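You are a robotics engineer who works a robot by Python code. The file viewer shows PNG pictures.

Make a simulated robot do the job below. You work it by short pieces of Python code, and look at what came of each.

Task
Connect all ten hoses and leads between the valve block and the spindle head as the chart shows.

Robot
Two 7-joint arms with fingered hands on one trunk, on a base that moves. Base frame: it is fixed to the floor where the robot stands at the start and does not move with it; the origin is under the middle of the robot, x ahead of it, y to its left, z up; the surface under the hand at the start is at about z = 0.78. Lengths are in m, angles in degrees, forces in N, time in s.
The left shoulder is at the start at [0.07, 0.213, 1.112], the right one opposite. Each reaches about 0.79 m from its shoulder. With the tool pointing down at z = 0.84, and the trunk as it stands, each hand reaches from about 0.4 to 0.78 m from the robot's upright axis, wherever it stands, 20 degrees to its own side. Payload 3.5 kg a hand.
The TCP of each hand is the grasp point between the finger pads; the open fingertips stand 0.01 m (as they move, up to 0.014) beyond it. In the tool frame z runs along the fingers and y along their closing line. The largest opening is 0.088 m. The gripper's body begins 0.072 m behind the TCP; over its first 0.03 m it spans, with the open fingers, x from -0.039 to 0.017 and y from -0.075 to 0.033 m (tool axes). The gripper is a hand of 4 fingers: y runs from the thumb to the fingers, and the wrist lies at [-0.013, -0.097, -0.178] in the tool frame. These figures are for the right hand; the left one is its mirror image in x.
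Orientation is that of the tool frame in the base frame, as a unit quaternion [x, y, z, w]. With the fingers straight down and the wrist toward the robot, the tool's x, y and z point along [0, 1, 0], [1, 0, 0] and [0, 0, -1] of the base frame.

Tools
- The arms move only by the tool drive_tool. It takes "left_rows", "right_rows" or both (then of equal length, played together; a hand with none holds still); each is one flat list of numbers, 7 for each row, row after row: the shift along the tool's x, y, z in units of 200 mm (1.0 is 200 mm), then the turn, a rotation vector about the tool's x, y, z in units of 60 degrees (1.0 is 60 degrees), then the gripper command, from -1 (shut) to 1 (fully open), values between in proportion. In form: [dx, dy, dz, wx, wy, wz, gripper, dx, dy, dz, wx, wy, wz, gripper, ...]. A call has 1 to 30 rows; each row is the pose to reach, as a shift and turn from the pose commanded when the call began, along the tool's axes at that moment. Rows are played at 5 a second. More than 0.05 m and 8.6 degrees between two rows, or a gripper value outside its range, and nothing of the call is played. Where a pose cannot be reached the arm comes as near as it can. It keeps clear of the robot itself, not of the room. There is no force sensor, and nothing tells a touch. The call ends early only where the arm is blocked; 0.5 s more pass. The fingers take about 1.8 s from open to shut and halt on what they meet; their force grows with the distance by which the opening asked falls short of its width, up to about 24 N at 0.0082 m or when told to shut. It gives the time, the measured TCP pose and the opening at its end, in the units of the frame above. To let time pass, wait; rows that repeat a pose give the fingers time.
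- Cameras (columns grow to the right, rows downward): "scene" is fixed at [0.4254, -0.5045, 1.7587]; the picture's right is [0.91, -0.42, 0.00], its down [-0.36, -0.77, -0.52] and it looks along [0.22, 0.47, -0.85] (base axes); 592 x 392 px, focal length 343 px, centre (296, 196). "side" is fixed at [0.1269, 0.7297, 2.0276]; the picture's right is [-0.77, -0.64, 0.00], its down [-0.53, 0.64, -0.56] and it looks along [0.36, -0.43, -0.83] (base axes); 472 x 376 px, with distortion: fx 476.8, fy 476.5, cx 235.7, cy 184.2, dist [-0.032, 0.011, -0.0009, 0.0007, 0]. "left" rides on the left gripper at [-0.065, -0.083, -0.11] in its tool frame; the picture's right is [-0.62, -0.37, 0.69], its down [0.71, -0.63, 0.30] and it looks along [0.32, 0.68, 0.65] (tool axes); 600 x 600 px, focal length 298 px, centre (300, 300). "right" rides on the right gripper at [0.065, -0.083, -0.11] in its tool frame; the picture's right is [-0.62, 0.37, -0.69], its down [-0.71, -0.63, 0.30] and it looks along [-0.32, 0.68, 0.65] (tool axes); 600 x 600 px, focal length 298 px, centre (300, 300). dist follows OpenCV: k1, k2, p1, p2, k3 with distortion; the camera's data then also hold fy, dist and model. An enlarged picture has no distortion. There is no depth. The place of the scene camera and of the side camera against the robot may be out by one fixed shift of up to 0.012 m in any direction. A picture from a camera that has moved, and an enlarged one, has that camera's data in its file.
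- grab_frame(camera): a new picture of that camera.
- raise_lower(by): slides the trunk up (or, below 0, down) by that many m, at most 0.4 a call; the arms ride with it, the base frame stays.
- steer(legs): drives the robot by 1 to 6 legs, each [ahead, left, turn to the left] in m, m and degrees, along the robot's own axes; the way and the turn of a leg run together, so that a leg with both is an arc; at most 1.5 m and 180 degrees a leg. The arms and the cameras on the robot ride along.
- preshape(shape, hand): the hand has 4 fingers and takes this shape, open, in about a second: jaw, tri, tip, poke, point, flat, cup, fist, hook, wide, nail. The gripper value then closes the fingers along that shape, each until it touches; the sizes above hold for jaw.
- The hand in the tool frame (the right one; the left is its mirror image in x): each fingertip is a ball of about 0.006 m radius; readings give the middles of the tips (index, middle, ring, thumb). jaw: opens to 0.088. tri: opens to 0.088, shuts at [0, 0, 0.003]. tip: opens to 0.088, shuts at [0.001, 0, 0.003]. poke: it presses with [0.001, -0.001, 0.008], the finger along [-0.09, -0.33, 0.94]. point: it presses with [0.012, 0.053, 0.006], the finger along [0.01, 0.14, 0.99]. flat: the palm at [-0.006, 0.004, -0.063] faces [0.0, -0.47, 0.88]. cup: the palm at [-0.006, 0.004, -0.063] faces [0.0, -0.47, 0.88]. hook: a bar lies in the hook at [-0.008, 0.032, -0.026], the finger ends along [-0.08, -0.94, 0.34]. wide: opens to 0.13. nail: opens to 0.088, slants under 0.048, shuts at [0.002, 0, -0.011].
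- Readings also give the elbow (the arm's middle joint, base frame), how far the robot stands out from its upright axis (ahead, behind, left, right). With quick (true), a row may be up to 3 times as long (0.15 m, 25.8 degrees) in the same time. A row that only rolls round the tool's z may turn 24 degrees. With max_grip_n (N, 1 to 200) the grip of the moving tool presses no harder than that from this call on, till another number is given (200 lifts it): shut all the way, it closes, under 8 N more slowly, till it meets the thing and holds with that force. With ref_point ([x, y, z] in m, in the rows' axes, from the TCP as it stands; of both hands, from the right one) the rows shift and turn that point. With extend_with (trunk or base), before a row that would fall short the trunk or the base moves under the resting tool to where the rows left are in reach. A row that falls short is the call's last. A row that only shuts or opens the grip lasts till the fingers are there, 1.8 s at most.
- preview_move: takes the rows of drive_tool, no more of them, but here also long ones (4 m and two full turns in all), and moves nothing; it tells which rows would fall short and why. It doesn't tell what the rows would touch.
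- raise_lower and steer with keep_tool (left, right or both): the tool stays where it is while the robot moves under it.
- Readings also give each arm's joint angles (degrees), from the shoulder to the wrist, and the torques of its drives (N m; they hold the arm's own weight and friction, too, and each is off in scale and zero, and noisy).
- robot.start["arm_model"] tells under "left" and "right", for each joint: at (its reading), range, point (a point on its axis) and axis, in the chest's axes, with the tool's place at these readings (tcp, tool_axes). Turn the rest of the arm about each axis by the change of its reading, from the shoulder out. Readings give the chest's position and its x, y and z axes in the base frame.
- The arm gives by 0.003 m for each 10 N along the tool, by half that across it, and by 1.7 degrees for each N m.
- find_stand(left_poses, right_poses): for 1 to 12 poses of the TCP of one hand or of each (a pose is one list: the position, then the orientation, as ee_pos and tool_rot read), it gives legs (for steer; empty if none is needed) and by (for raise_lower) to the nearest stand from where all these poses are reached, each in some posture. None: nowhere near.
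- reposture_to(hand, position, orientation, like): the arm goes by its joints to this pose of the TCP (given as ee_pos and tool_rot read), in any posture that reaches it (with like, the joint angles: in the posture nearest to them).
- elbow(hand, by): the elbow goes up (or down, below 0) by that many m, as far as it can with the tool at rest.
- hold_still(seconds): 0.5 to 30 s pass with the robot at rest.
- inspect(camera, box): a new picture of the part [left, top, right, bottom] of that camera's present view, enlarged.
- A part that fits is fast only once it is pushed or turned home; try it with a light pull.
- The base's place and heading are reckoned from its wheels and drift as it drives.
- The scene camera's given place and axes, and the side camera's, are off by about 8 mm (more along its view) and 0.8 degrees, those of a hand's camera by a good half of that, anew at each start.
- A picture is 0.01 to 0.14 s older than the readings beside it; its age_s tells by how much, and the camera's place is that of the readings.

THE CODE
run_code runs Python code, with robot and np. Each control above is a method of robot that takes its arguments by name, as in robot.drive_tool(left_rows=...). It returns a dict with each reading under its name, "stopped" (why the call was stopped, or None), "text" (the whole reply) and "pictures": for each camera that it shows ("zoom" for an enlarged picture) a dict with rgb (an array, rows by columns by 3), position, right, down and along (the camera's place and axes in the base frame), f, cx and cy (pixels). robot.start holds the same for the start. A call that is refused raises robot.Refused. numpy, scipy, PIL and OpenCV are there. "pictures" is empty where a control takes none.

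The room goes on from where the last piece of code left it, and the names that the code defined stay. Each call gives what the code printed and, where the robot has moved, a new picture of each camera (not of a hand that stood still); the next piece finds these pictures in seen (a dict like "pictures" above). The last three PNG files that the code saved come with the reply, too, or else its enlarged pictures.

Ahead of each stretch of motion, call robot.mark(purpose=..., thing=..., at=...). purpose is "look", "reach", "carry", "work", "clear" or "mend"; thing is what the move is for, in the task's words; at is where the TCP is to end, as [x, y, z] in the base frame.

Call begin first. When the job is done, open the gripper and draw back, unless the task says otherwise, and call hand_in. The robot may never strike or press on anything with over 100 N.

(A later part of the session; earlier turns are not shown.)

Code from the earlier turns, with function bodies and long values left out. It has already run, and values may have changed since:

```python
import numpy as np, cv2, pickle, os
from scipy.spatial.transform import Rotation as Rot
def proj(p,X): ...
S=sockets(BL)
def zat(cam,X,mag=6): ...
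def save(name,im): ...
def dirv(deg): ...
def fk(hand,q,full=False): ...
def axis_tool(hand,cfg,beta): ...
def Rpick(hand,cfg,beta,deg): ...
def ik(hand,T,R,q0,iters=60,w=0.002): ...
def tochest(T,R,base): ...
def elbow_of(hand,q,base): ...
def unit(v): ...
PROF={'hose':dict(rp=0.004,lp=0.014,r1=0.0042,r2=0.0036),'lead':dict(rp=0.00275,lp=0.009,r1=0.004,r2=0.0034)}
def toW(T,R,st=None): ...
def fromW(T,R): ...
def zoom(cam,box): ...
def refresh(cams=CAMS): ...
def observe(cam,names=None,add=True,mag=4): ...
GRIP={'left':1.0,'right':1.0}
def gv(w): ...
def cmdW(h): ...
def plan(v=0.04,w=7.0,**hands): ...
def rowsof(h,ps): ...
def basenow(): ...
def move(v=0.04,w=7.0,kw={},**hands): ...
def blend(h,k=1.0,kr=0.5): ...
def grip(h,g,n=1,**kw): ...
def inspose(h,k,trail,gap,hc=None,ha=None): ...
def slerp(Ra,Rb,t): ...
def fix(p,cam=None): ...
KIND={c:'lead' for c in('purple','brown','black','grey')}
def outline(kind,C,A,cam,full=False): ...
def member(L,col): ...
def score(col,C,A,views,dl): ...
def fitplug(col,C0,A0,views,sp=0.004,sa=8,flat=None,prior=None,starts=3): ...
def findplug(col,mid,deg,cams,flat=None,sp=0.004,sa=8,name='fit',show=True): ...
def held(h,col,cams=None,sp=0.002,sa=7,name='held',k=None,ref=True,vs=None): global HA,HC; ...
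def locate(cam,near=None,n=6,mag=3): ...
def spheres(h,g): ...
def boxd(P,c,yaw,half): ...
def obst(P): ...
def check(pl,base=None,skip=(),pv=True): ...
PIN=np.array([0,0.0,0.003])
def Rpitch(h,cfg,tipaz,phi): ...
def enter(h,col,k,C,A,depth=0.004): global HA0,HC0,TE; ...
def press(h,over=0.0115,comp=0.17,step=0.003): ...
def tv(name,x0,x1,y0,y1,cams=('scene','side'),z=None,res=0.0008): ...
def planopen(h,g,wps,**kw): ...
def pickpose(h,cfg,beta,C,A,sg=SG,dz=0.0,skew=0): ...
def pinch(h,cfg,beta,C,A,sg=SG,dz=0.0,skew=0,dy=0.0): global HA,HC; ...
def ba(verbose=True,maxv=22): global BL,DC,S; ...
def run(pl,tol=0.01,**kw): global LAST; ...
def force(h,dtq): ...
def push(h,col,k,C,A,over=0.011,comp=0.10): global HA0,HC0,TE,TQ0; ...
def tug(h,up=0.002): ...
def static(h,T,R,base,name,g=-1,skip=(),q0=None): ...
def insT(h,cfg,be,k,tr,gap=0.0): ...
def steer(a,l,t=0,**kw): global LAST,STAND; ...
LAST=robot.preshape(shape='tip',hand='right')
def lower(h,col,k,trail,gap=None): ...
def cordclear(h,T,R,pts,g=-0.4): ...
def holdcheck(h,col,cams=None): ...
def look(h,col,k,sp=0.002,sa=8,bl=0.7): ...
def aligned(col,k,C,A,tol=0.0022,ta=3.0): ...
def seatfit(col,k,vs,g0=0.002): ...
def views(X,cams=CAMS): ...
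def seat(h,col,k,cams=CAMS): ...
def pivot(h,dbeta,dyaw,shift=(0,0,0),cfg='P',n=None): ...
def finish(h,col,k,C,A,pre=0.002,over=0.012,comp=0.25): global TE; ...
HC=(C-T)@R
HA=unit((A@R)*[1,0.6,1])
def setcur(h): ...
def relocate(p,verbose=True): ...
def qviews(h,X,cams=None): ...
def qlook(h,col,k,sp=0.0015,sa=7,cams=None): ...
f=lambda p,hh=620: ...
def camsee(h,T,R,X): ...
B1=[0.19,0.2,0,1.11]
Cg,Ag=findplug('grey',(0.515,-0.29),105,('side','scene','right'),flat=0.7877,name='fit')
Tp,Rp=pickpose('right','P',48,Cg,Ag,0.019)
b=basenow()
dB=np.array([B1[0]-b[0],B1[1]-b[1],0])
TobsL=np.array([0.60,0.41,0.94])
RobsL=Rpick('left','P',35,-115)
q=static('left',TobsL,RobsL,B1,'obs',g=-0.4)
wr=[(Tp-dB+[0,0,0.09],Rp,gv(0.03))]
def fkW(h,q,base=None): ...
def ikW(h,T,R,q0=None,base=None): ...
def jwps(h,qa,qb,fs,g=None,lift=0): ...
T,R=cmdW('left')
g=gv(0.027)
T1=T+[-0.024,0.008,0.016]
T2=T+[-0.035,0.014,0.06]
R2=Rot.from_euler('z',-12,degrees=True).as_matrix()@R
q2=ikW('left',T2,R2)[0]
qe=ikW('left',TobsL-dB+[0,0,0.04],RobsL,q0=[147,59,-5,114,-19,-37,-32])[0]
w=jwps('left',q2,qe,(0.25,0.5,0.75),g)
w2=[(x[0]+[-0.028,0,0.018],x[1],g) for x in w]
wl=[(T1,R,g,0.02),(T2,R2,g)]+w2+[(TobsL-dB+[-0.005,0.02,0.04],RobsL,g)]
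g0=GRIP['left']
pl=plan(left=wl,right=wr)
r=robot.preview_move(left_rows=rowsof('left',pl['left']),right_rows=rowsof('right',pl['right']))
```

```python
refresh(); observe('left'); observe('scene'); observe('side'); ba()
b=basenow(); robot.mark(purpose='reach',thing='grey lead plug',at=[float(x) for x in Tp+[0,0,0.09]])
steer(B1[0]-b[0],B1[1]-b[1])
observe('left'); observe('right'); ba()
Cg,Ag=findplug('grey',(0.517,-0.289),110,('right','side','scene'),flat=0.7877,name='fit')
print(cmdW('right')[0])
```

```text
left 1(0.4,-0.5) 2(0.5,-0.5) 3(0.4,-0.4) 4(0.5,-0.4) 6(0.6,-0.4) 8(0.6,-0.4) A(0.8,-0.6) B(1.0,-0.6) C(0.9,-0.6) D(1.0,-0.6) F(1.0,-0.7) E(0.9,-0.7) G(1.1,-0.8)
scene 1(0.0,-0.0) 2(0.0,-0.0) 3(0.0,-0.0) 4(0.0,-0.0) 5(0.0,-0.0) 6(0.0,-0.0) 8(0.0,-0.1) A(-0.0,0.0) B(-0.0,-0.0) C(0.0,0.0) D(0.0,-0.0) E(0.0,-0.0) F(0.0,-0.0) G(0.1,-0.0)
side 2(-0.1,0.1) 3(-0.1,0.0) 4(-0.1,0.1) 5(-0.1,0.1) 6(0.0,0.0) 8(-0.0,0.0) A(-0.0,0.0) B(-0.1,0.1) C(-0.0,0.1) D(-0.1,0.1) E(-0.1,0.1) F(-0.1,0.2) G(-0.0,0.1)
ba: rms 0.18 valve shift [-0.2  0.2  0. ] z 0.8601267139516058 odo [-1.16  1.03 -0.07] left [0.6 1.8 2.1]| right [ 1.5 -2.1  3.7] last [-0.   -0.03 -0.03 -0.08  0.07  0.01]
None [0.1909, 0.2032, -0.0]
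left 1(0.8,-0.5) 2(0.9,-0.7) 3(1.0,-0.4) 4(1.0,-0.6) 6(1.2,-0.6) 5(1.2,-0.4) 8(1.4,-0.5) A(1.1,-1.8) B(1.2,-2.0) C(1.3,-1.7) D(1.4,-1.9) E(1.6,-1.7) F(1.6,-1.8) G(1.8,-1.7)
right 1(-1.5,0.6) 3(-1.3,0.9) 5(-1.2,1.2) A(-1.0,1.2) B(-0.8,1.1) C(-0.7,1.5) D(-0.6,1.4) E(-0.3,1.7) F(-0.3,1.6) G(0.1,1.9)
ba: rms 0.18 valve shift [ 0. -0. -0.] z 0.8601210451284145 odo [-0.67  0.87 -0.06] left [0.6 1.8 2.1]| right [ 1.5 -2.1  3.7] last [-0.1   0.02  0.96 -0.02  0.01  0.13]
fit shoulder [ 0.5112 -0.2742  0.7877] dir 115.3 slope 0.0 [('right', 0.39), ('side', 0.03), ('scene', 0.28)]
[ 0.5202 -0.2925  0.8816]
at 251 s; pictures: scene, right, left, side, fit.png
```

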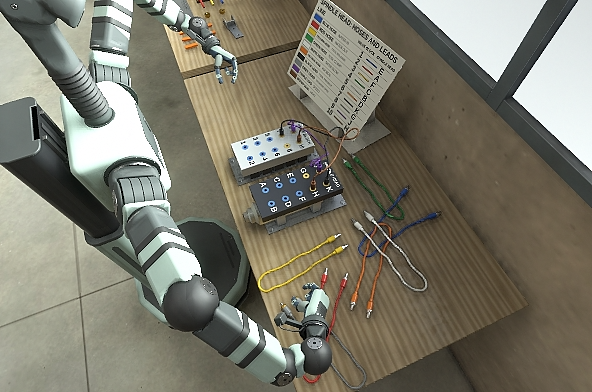

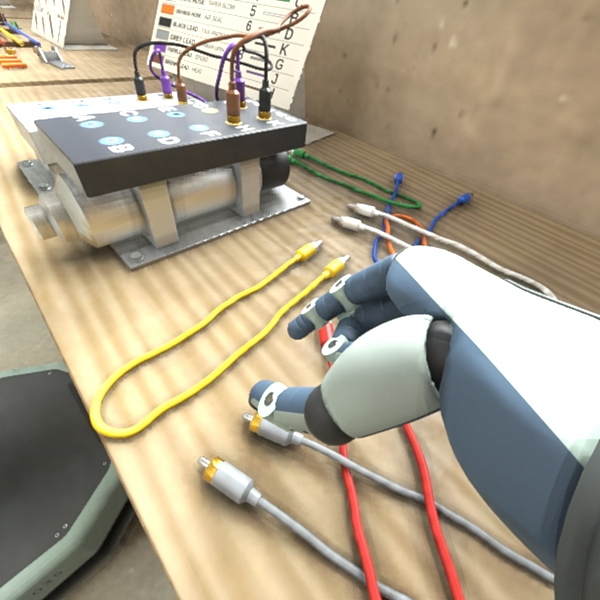

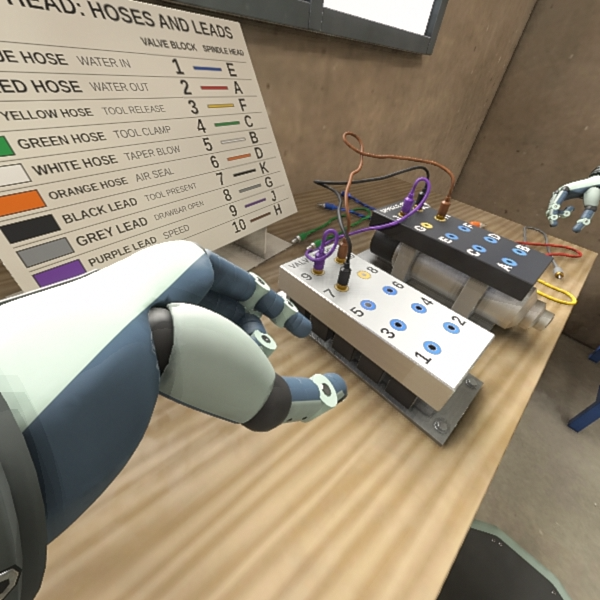

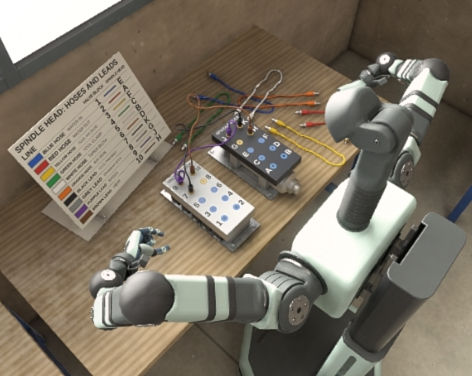

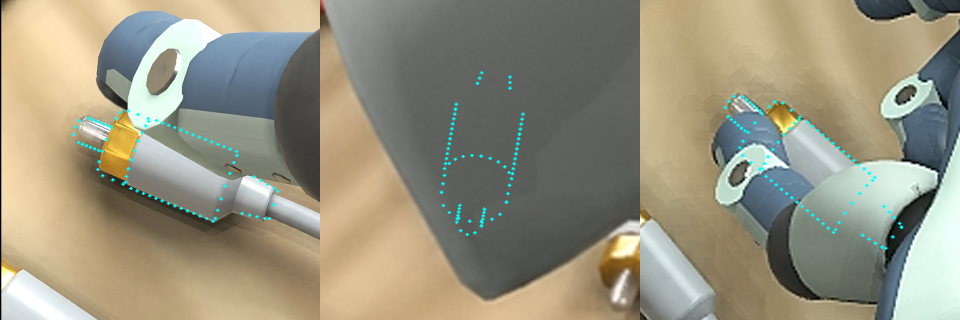

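```python
Ag=dirv(113.5); Tp,Rp=pickpose('right','P',50,Cg,Ag,0.019)
robot.mark(purpose='reach',thing='grey lead plug',at=[float(x) for x in Tp])
ok=move(v=0.03,right=[(Tp+[0,0,0.028],Rp)])
refresh(); blend('right')
Cg,Ag=findplug('grey',Cg-0.016*Ag,Ag,('right','scene'),sp=0.002,sa=5,name='fit0')
Cg2,Ag2=findplug('grey',Cg-0.016*Ag,Ag,('right',),flat=0.7877,sp=0.002,sa=5,name='fit')
```

```text
right t=252.5 at [ 0.5205 -0.2947  0.8175] off [ 1.  -1.3 -0.5] 0.1 deg open 0.0279 q [135.  77. -22.  66. -40. -68. -46.] cz 1.1083
fit0 shoulder [ 0.5116 -0.2757  0.7907] dir 112.9 slope -4.3 [('right', 0.39), ('scene', 0.46)]
fit shoulder [ 0.5131 -0.2738  0.7877] dir 114.2 slope 0.0 [('right', 0.41)]
at 252 s; pictures: scene, right, side, fit0.png, fit.png
```

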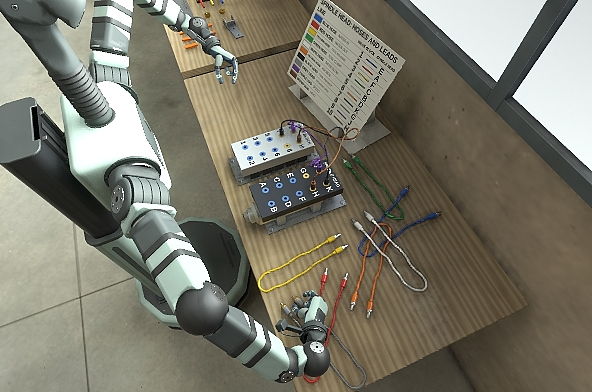

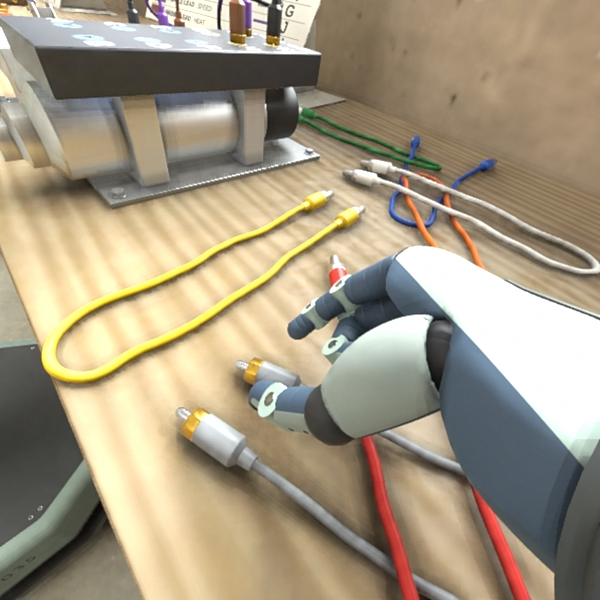

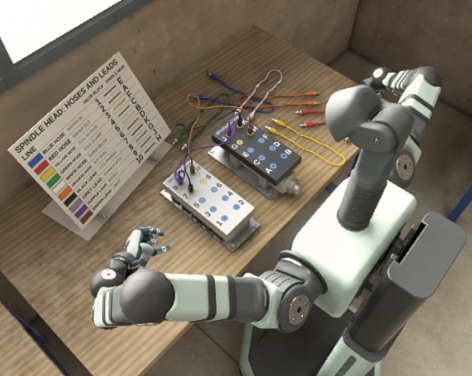

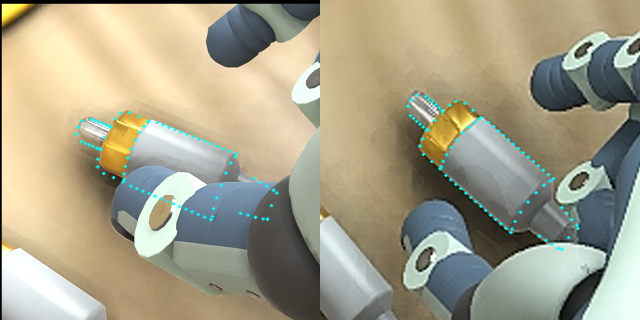

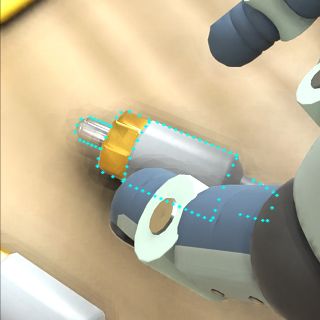

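```python
def pinch2(h,cfg,beta,C,A,sg=0.019,dz=-0.0005,skew=0,dy=0.0,n=2):
    global HC,HA
    Tp,Rp=pickpose(h,cfg,beta,C,A,sg,dz,skew); T,R=cmdW(h); Tp=Tp+dy*Rp[:,1]
    ok=move(v=0.015,**{h:[(Tp+[0,0,min(0.018,(T[2]-Tp[2])*0.55)],Rp),(Tp,Rp)]})
    if ok: grip(h,-1,n)
    HA=axis_tool(h,cfg,beta); HC=PIN+[0,-0.0015,-0.0005]+sg*HA
    print(np.array(LAST[h+'_fingertips'])[[0,3]]); return Tp,Rp
Cg=np.array([0.5125,-0.2745,0.7877]); Ag=dirv(113.5)
Tp,Rp=pinch2('right','P',50,Cg,Ag)
C,A,vs=holdcheck('right','grey',cams=['right','scene'])
```

```text
right t=254.1 at [ 0.522  -0.2928  0.7913] off [1.2 0.9 1.8] 0.1 deg open 0.0279 q [121.  79.  -6.  64. -32. -68. -53.] cz 1.1083
right t=255.8 at [ 0.5219 -0.2927  0.7911] off [1.1 1.  1.6] 0.1 deg open 0.0074 q [121.  79.  -6.  64. -32. -68. -53.] cz 1.1083
[[ 0.0011  0.0085  0.003 ]
 [-0.0002 -0.0116  0.0013]]
held [ 0.0143 -0.0023  0.0146] [ 0.7244 -0.0682  0.686 ] beta 46.6 pinch at s=-18.7 off [-0.4 -0.5  0.3] [('right', 0.48), ('scene', 0.28)]
  fingertips beyond the axis by 0.5 mm
at 256 s; pictures: scene, right, side, held.png
```

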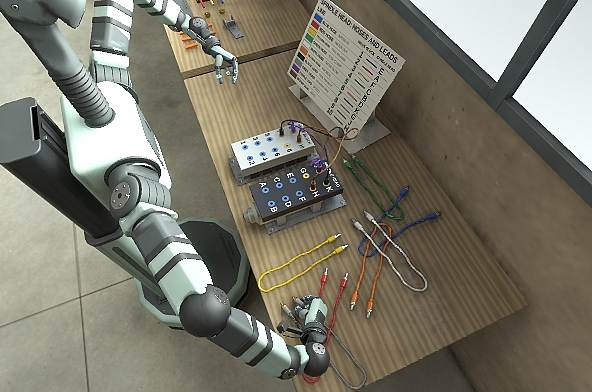

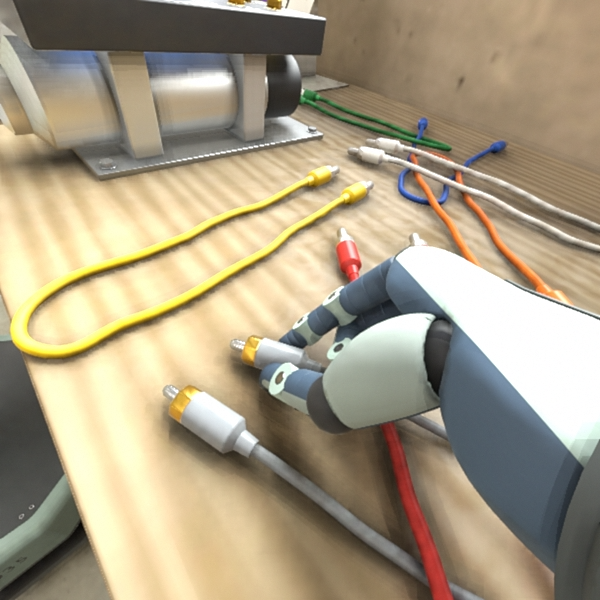

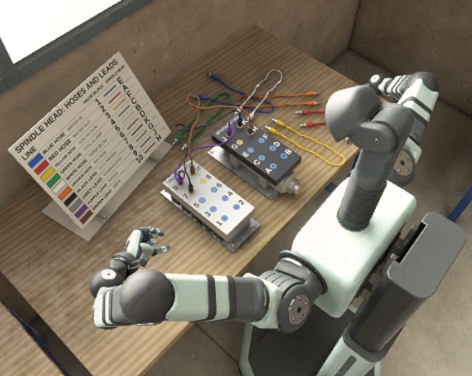

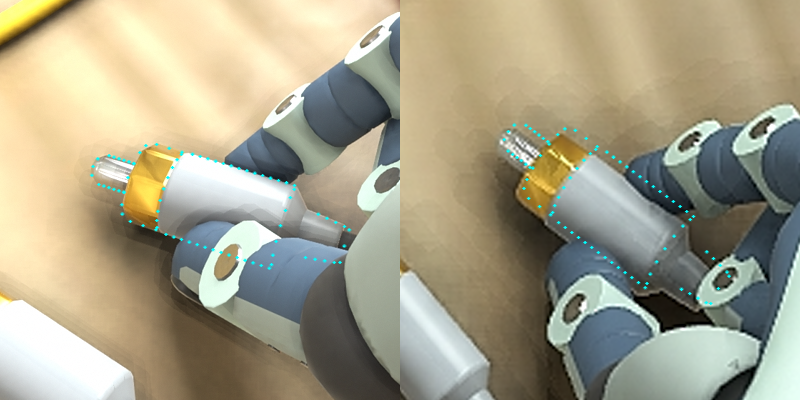

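```python
refresh(['left'])
X=S['G']+[0.01,0,0.03]
ps=[fix(zat('left',X,4)),fix(zat('scene',X,6)),fix(zat('side',X,6))]
Tg,Rg=inspose('right','G',186,0.0)
def drawhand(p,h,T,R,g=-1,size=600):
    k=size/p['rgb'].shape[0]; im=cv2.resize(p['rgb'],None,fx=k,fy=k,interpolation=cv2.INTER_CUBIC); s=spheres(h,g); P=T+s[:,:3]@R.T
    for X,r in zip(P,s[:,3]):
        u=proj(p,X)[0]*k; d=(X-p['position'])@p['along']
        if d>0.02: cv2.circle(im,tuple(np.round(u).astype(int)),int(r*p['f']/d*k),(0,255,255),1,cv2.LINE_AA)
    return im
save('z',np.hstack([drawhand(p,'right',Tg,Rg,size=520) for p in ps]))
T,R=cmdW('right'); Th,Rh=inspose('right','G',186,0.024)
wr=[(T+[0.012,0.03,0.022],slerp(R,Rh,0.03),-1,0.02),(np.array([0.595,-0.17,0.875]),slerp(R,Rh,0.4)),(np.array([0.62,-0.06,0.96]),slerp(R,Rh,0.85)),(Th+[-0.025,-0.003,0.012],Rh),(Th,Rh,-1,0.015)]
pl=plan(v=0.03,w=6,right=wr); check(pl)
```

```text
right 23 rows; margin (13, 18) err 0.0000 end q [ 143.   23.  -14.  123.  -48.    3. -128.] {'table': (5.2, 'itip', 0), 'pJ': (32.8, 'ttip', 22), 'pH': (24.0, 'tip', 22)}
every row is in reach
at 256 s; pictures: scene, side, z.png
```

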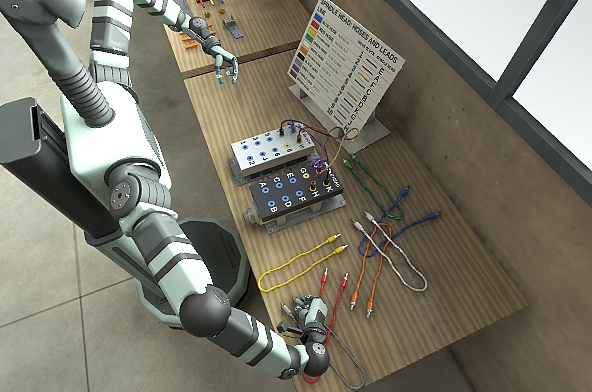

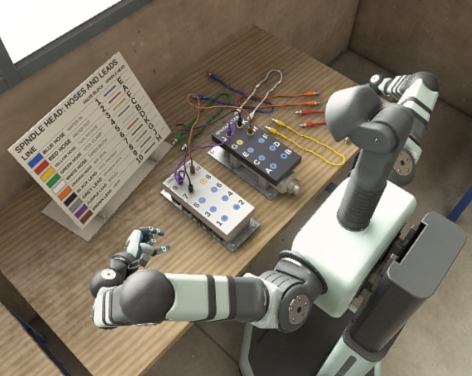

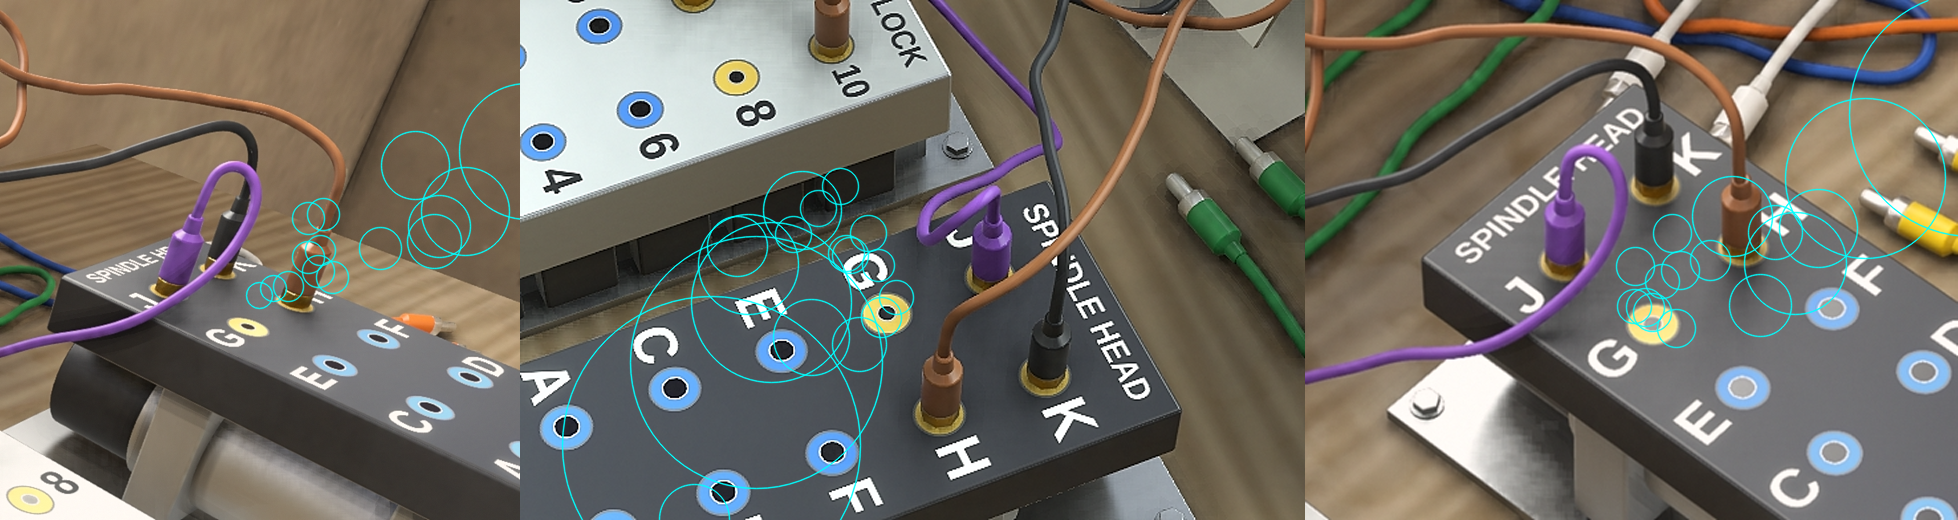

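```python
robot.mark(purpose='carry',thing='grey lead plug to socket G',at=[float(x) for x in Th])
ok=move(v=0.03,w=6,right=[wr[0],wr[1],(np.array([0.61,-0.115,0.925]),slerp(R,Rh,0.62))])
```

```text
right t=259.9 at [ 0.6088 -0.1157  0.9256] off [-1.2 -0.7  0.6] 0.3 deg open 0.0073 q [150.  33. -41. 118. -56. -22. -98.] cz 1.1072
at 260 s; pictures: scene, right, side
```

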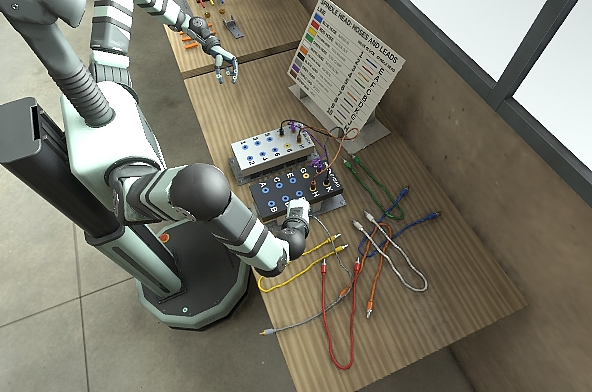

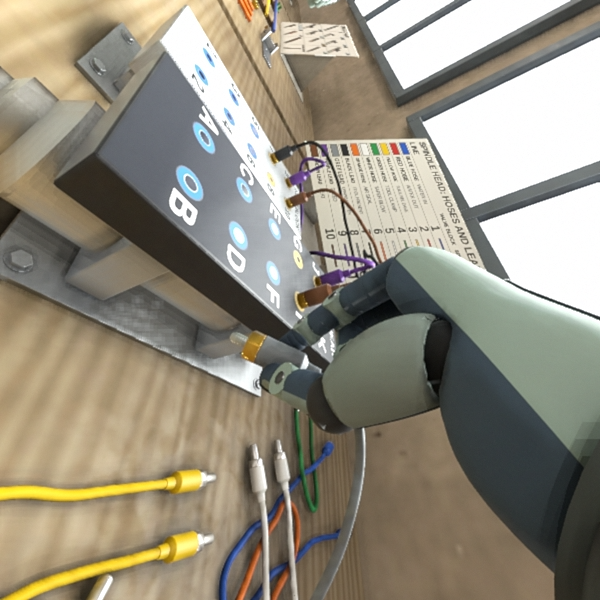

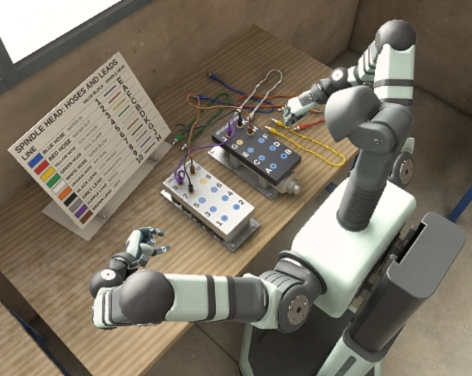

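```python
p=zoom('scene',[240,190,420,380]); save('z',cv2.resize(p['rgb'],None,fx=2,fy=2,interpolation=cv2.INTER_CUBIC)); print(p['rgb'].shape)
```

```text
(392, 592, 3)
at 260 s; pictures: z.png
```

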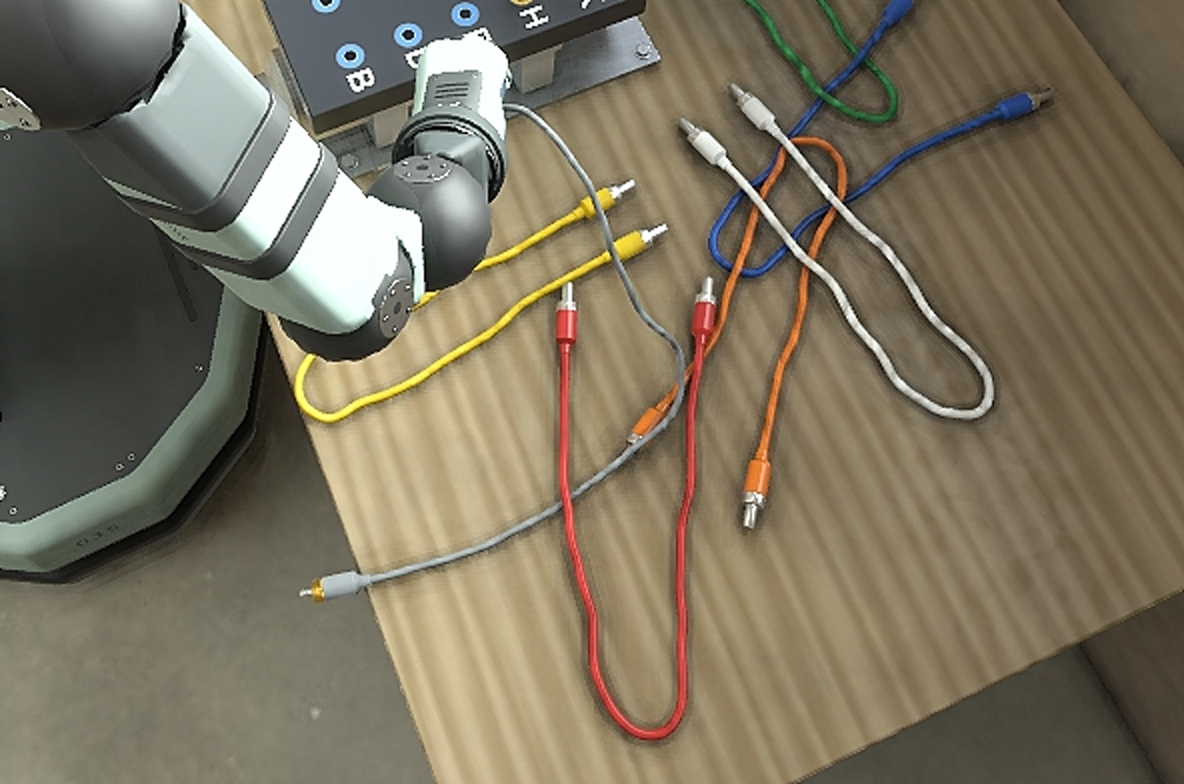

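```python
ok=move(v=0.03,w=6,right=wr[2:])
C,A,vs=look('right','grey','G')
```

```text
right t=262.9 at [0.6877 0.0208 0.9419] off [-0.9  0.4  1.3] 0.1 deg open 0.0077 q [ 142.   17.  -19.  124.  -56.    4. -127.] cz 1.1086
left C(-0.2,-1.2) A(-0.4,-1.2)
  view corr [-0.04  0.02  0.07 -0.02 -0.05  0.01]
right G(1.5,-0.5) E(1.4,-0.5) F(1.3,-0.3) C(1.6,-0.5)
  view corr [ 0.5  -0.85 -1.02  0.18 -0.03  0.08]
held [ 0.0164 -0.0037  0.0121] [ 0.8164 -0.0975  0.5692] beta 55.1 pinch at s=-17.6 off [-0.3  0.4  0.5] [('scene', 0.23), ('side', 0.14), ('left', 0.32), ('right', 0.54)]
  tip - socket [-4.8 -1.2 15.6] shoulder - socket [-3.4 -0.9 24.5] tilt [-8.4 -2. ]
  fingertips beyond the axis by 0.6 mm [ 0.0011  0.0085  0.003   0.0024 -0.0117  0.0022]
at 269 s; pictures: scene, right, side, held.png
```

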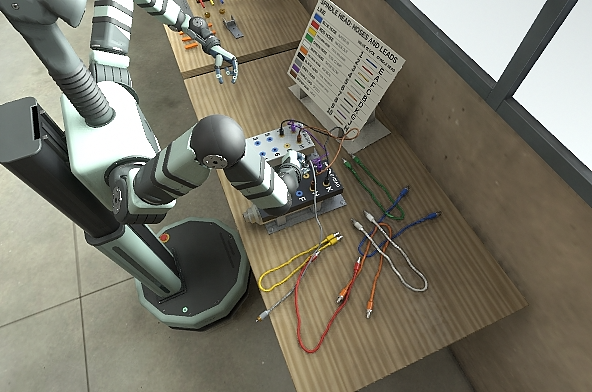

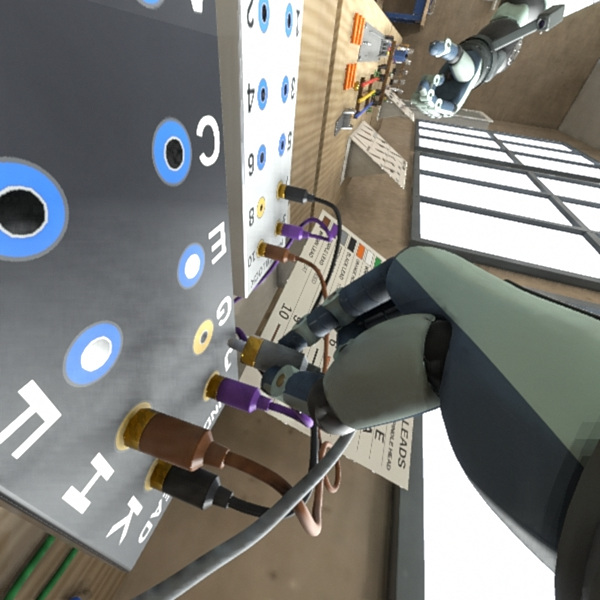

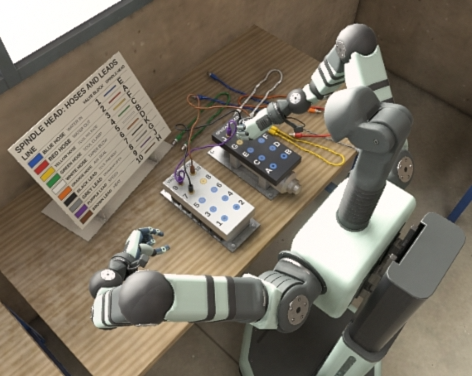

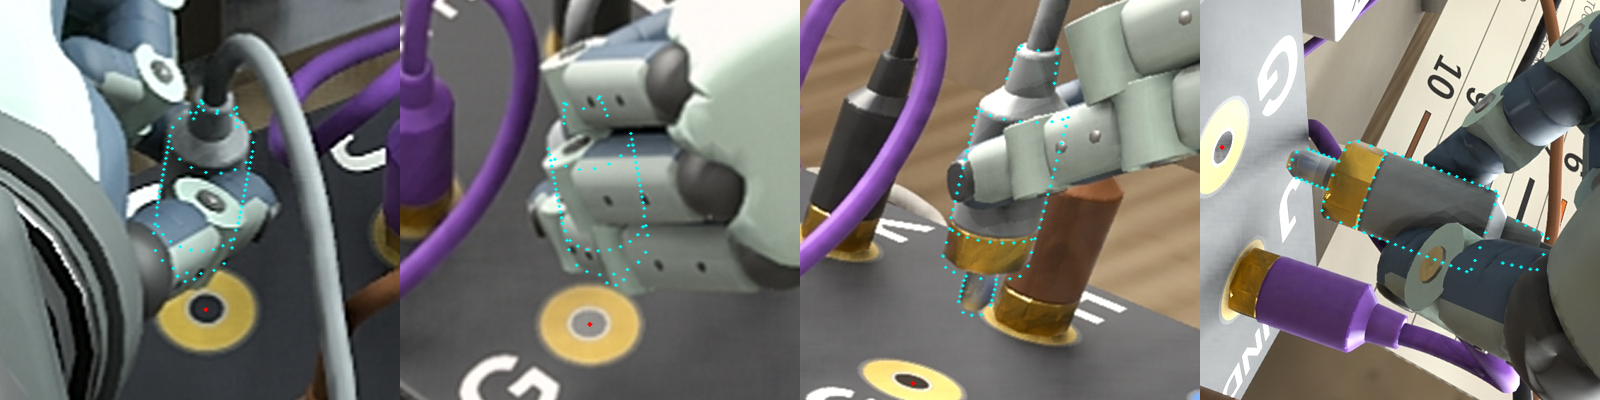

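```python
q0=LAST['right_joint angles']
for tr in (180,186,192): static('right',*inspose('right','G',tr,-0.005),basenow(),'G %d'%tr,q0=q0)
def lowq(h,col,k,trail,gap=None,cams=None):
    gap=PROF[KIND[col]]['lp']+0.003 if gap is None else gap
    pl=plan(v=0.012,w=4,**{h:[inspose(h,k,trail,gap)]}); check(pl,pv=False); run(pl)
    return qlook(h,col,k,sp=0.001,sa=4,cams=cams)
C,A,vs=lowq('right','grey','G',189)
```

```text
G 180                  [ 133   34   -7  128  -49   18 -146] e 0.000 m 16 {'spindle': (-3, 'cam'), 'pH': (21, 'tip')}
G 186                  [ 134   35   -8  125  -50   10 -147] e 0.000 m 19 {'spindle': (6, 'cam'), 'pH': (19, 'tip')}
G 192                  [ 133   35   -9  121  -50    1 -147] e 0.000 m 23 {'spindle': (17, 'cam'), 'pH': (15, 'tmcp')}
right 4 rows; margin (20, 1) err 0.0000 end q [ 137.   32.  -12.  124.  -52.    5. -144.] {'spindle': (23.0, 'cam', 3), 'pJ': (28.5, 'ttip', 3), 'pH': (18.8, 'tmcp', 3)}
right t=269.9 at [0.6878 0.021  0.9282] off [-0.9 -0.1 -0.5] 0.4 deg open 0.0068 q [ 136.   24.  -18.  124.  -62.    7. -142.] cz 1.1086
   right rings ['E', 'F'][ 0.35 -0.54  0.15  0.04  0.03  0.01]
   left rings ['E', 'F', 'G'][ 0.07  0.04  0.4  -0.05 -0.02 -0.02]
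held [ 0.0179 -0.0042  0.011 ] [ 0.7866 -0.1014  0.6091] beta 52.3 pinch at s=-18.3 off [-1.8 -0.3  2.3] [('right', 0.21), ('left', 0.32), ('scene', 0.24)]
  tip - socket [-1.3 -0.6  2.4] shoulder - socket [-1.8 -0.6 11.4] tilt [2.9 0. ]
  beyond axis 1.9 mm; tips [ 0.0012  0.007   0.0027  0.0023 -0.0123  0.0016] camera-borne TCP - cmd [-0.9 -0.8  0.8]
at 271 s; pictures: scene, right, side, held.png
```

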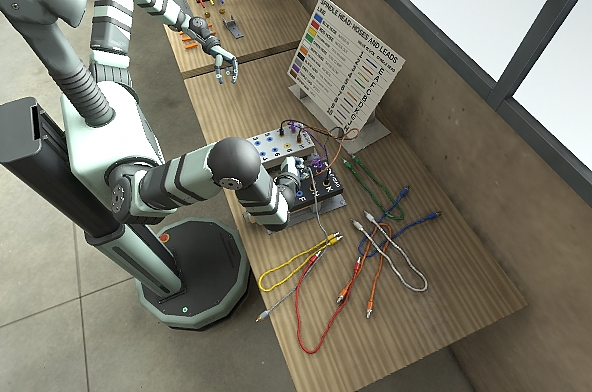

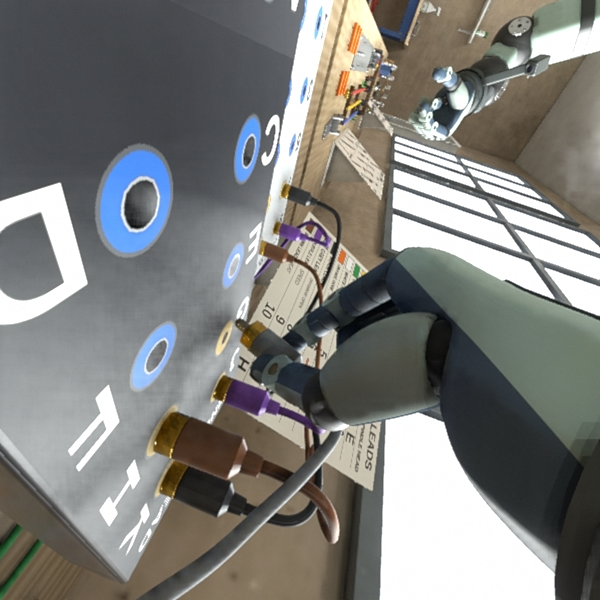

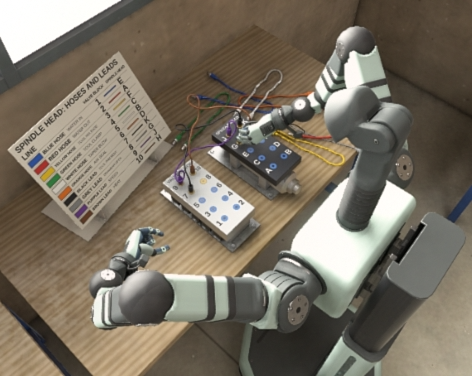

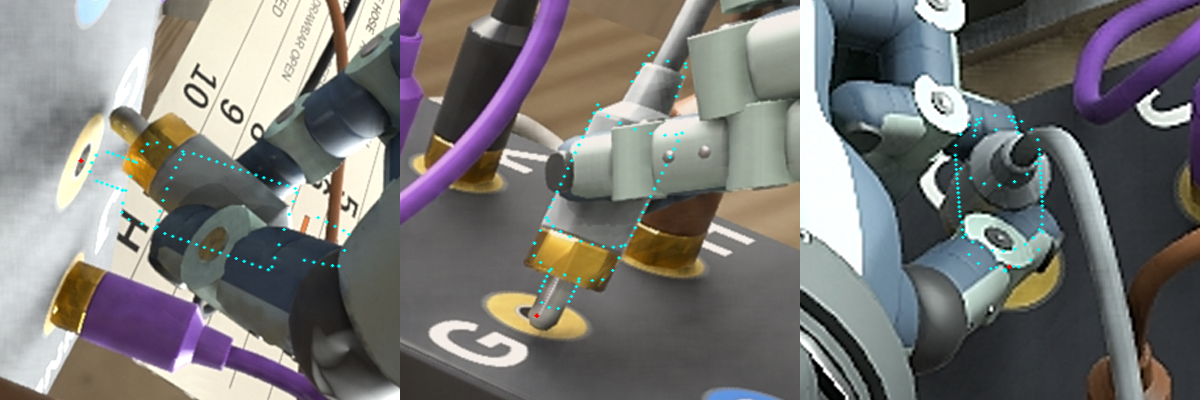

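```python
def refit(h,col,k,vs,sp=0.003,sa=14):
    for i in range(2):
        C,A,vs=held(h,col,k=k,sp=sp if i==0 else 0.001,sa=sa if i==0 else 4,ref=False,vs=vs)
    return C,A,vs
C,A,vs=refit('right','grey','G',vs)
print(LAST['right_fingertips'])
```

```text
held [0.0199 0.003  0.0108] [0.7985 0.2764 0.5349] beta 56.2 pinch at s=-20.7 off [-1.6  0.1  2.4] [('right', 0.45), ('left', 0.46), ('scene', 0.25)]
  tip - socket [-4.1  9.9  2.2] shoulder - socket [-3.7  6.6 10.5] tilt [-2.9 21. ]
held [0.0199 0.003  0.0108] [0.7983 0.2768 0.5348] beta 56.2 pinch at s=-20.7 off [-1.6  0.1  2.4] [('right', 0.45), ('left', 0.46), ('scene', 0.25)]
  tip - socket [-4.1  9.9  2.2] shoulder - socket [-3.7  6.6 10.5] tilt [-2.9 21. ]
[[0.0012, 0.007, 0.0027], [-0.007, -0.001, -0.0502], [-0.0209, -0.0029, -0.0552], [0.0023, -0.0123, 0.0016]]
at 271 s; pictures: held.png
```

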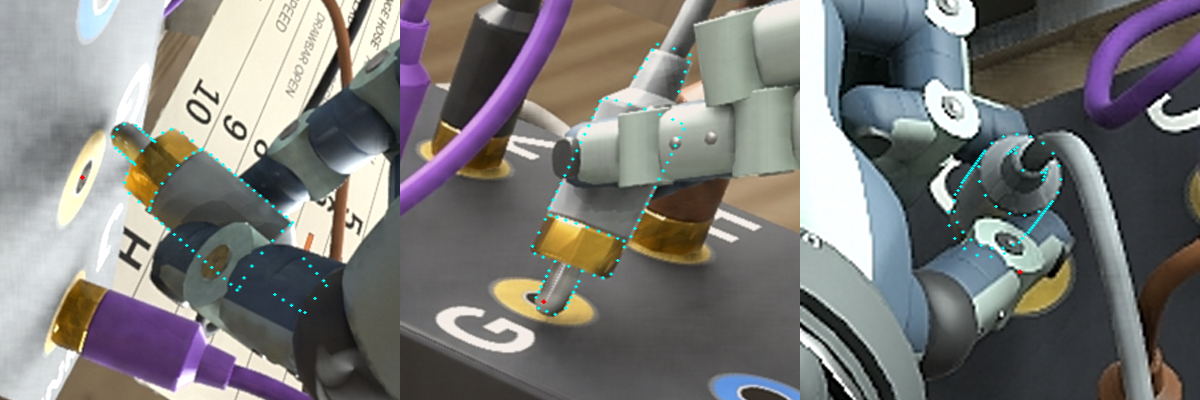

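```python
C,A,vs=qlook('right','grey','G',sp=0.0015,sa=6)
r=robot.grab_frame(camera='right'); print(r['right_fingertips'],r['right_opening'],r['time_s'])
```

```text
right rings ['E', 'F'][ 0.29 -0.49  0.26  0.04  0.02  0.  ]
   left rings ['E', 'F', 'G'][ 0.06  0.04  0.4  -0.05 -0.02 -0.03]
held [0.0199 0.0028 0.0108] [0.799  0.2723 0.5361] beta 56.1 pinch at s=-20.6 off [-1.6  0.1  2.4] [('right', 0.45), ('left', 0.47), ('scene', 0.25)]
  tip - socket [-4.1  9.7  2.2] shoulder - socket [-3.6  6.5 10.5] tilt [-2.8 20.7]
  beyond axis 2.0 mm; tips [ 0.0012  0.007   0.0027  0.0023 -0.0123  0.0016] camera-borne TCP - cmd [-0.8 -0.8  0.9]
Traceback (most recent call last):
  File "code132", line 3, in <module>
    r=robot.grab_frame(camera='right'); print(r['right_fingertips'],r['right_opening'],r['time_s'])
                                              ~^^^^^^^^^^^^^^^^^^^^
KeyError: 'right_fingertips'
at 271 s; pictures: held.png
```

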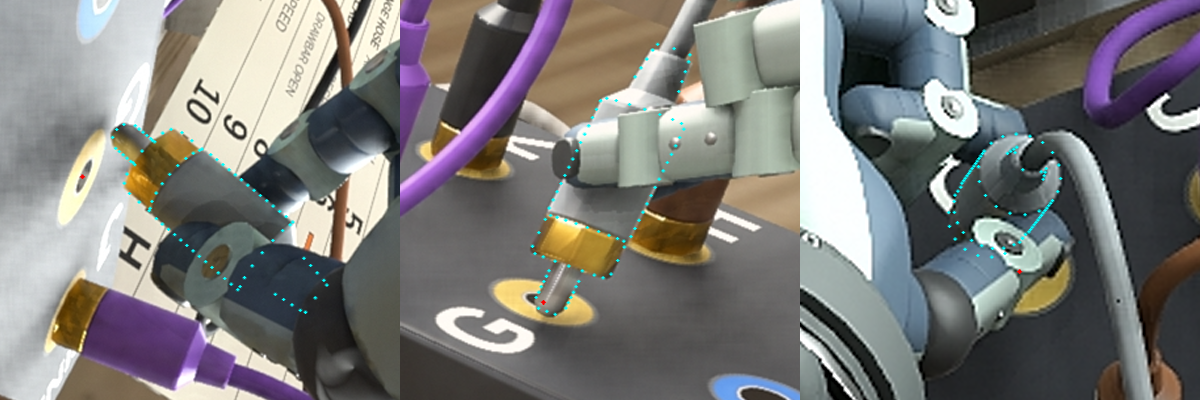

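```python
T,R=cmdW('right'); tip=C+0.009*A; d=S['G']-tip
ok=move(v=0.01,right=[(T+[d[0],d[1]-0.0003,0],R)])
C,A,vs=qlook('right','grey','G',sp=0.0015,sa=8)
```

```text
right t=271.8 at [0.6925 0.0089 0.9295] off [-0.3 -2.2  0.8] 0.4 deg open 0.0066 q [ 136.   24.  -19.  122.  -62.    5. -142.] cz 1.1086
   right rings ['E', 'F', 'G'][ 0.2  -0.12  1.2   0.21  0.24  0.01]
   left rings ['E', 'F', 'G'][-0.06  0.08  0.14 -0.04 -0.03 -0.01]
held [ 0.0213 -0.0004  0.0123] [0.8446 0.0726 0.5305] beta 57.9 pinch at s=-23.9 off [-1.5  1.3  2.3] [('right', 0.25), ('left', 0.29), ('scene', 0.17)]
  tip - socket [ 0.5 -5.1 -0.6] shoulder - socket [ 1.1 -6.6  8.3] tilt [-3.6  9.4]
  beyond axis 2.3 mm; tips [ 0.0009  0.0089  0.0026 -0.0017 -0.0105  0.0011] camera-borne TCP - cmd [-0.2 -1.3  0.6]
at 274 s; pictures: scene, right, side, held.png
```

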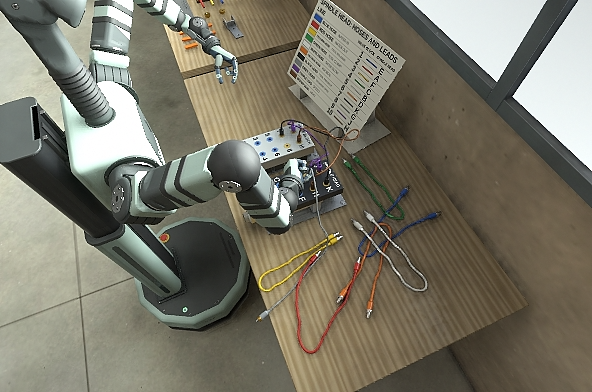

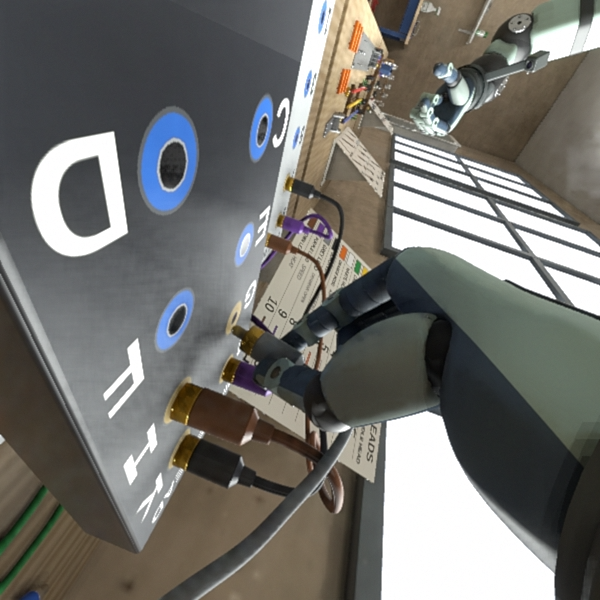

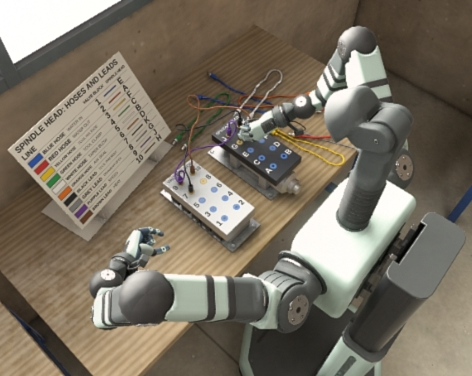

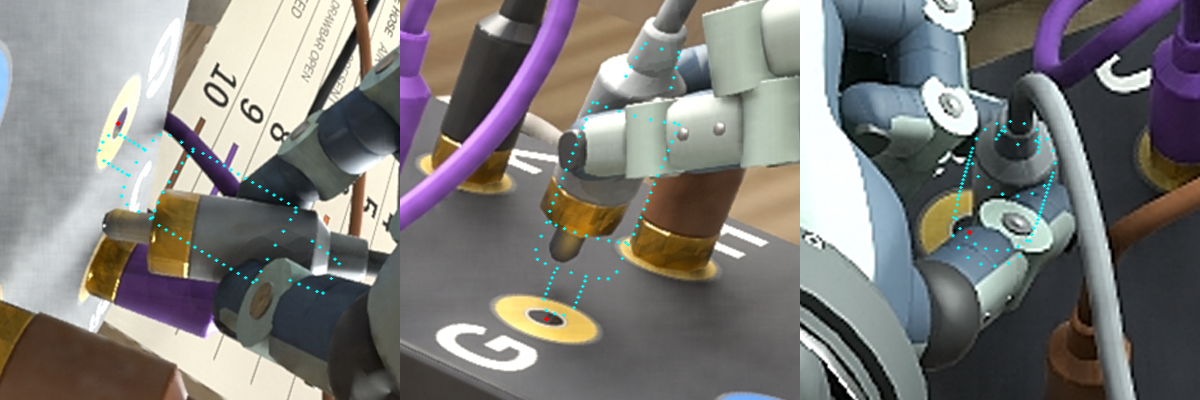

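```python
ims=[]
for i in range(4):
    setcur('right'); p=zat('right',S['G']+[0,0,0.022],4); ims.append(cv2.resize(p['rgb'],(400,400)))
save('z',np.hstack(ims))
T,R=cmdW('right'); HA=unit(np.array([0.8,-0.15,0.55])); HC=np.array([0,-0.001,0.002])+0.02*HA
C,A,vs=qlook('right','grey','G',sp=0.003,sa=14)
C,A,vs=refit('right','grey','G',vs,0.002,8)
```

```text
right rings ['E', 'F'][ 0.73 -0.47  0.7   0.    0.04  0.01]
   left rings ['E', 'F', 'G'][ 0.03  0.09  0.26 -0.03 -0.03  0.01]
held [ 0.0183 -0.0005  0.0117] [0.8026 0.1346 0.5811] beta 54.1 pinch at s=-20.8 off [-2.   2.5  2.3] [('right', 0.49), ('left', 0.4), ('scene', 0.22)]
  tip - socket [ 2.3 -4.7  2.3] shoulder - socket [ 2.3 -6.8 11. ] tilt [-0.2 13.2]
  beyond axis 1.8 mm; tips [ 0.0009  0.0089  0.0026 -0.0017 -0.0105  0.0011] camera-borne TCP - cmd [-1.  -1.1  1.1]
held [ 0.0183 -0.0005  0.0117] [0.8028 0.1354 0.5807] beta 54.1 pinch at s=-20.8 off [-2.   2.5  2.2] [('right', 0.49), ('left', 0.4), ('scene', 0.22)]
  tip - socket [ 2.3 -4.7  2.2] shoulder - socket [ 2.3 -6.8 11. ] tilt [-0.2 13.3]
held [ 0.0183 -0.0005  0.0117] [0.8027 0.1359 0.5807] beta 54.1 pinch at s=-20.8 off [-2.1  2.5  2.2] [('right', 0.49), ('left', 0.4), ('scene', 0.22)]
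  tip - socket [ 2.3 -4.7  2.2] shoulder - socket [ 2.3 -6.8 11. ] tilt [-0.2 13.3]
at 274 s; pictures: z.png, held.png
```

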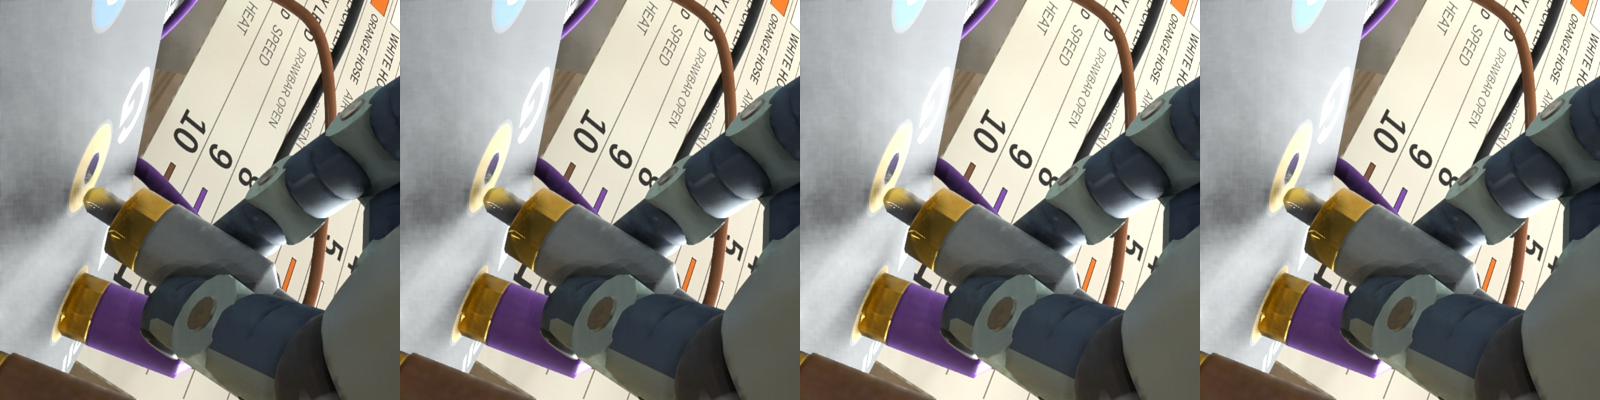

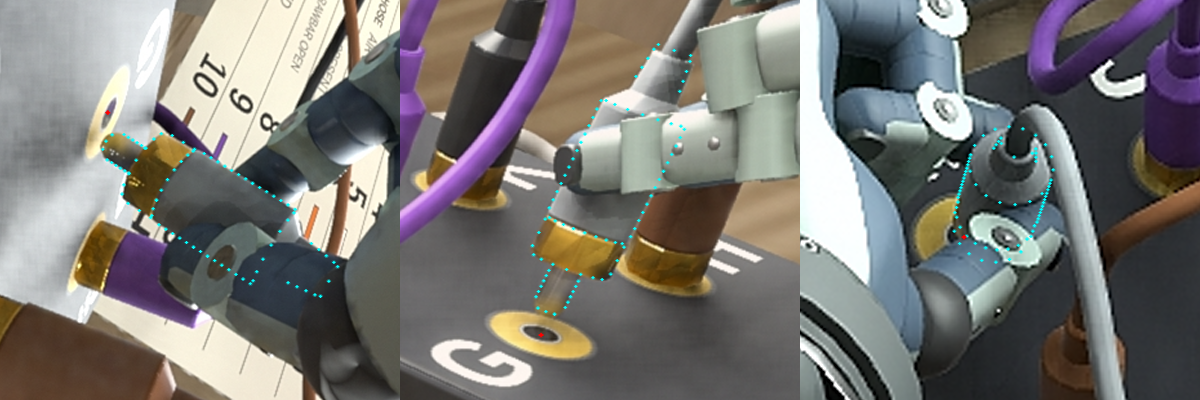

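```python
T,R=cmdW('right')
pl=plan(v=0.004,right=[(T+[-0.002,0.007,0.0015],R)])
ok=run(pl,max_grip_n=15); print(np.array(LAST['right_fingertips'])[[0,3]].ravel())
ims=[]
for i in range(5):
    setcur('right'); p=zat('right',S['G']+[0,0,0.022],4); ims.append(cv2.resize(p['rgb'],(360,360)))
save('z',np.hstack(ims))
C,A,vs=qlook('right','grey','G',sp=0.003,sa=14)
```

```text
right t=274.7 at [0.6898 0.0165 0.9302] off [-1.  -1.6 -0. ] 0.4 deg open 0.007 q [ 136.   24.  -18.  124.  -62.    6. -142.] cz 1.1086
[ 0.0009  0.0089  0.0026  0.0011 -0.0126  0.0015]
   right rings ['E', 'F'][ 0.49 -0.2  -0.41 -0.01  0.1   0.06]
   left rings ['E', 'F', 'G'][-0.01  0.07  0.26 -0.04 -0.04  0.  ]
held [ 0.0178 -0.0021  0.0122] [0.7966 0.0431 0.6029] beta 52.9 pinch at s=-19.5 off [-1.3  1.1  1.6] [('right', 0.51), ('left', 0.42), ('scene', 0.21)]
  tip - socket [ 1.4 -0.   3.6] shoulder - socket [ 1.2 -1.3 12.5] tilt [1.5 8.2]
  beyond axis 0.6 mm; tips [ 0.0009  0.0089  0.0026  0.0011 -0.0126  0.0015] camera-borne TCP - cmd [-1.3 -0.7  0.7]
at 275 s; pictures: scene, right, side, z.png, held.png
```

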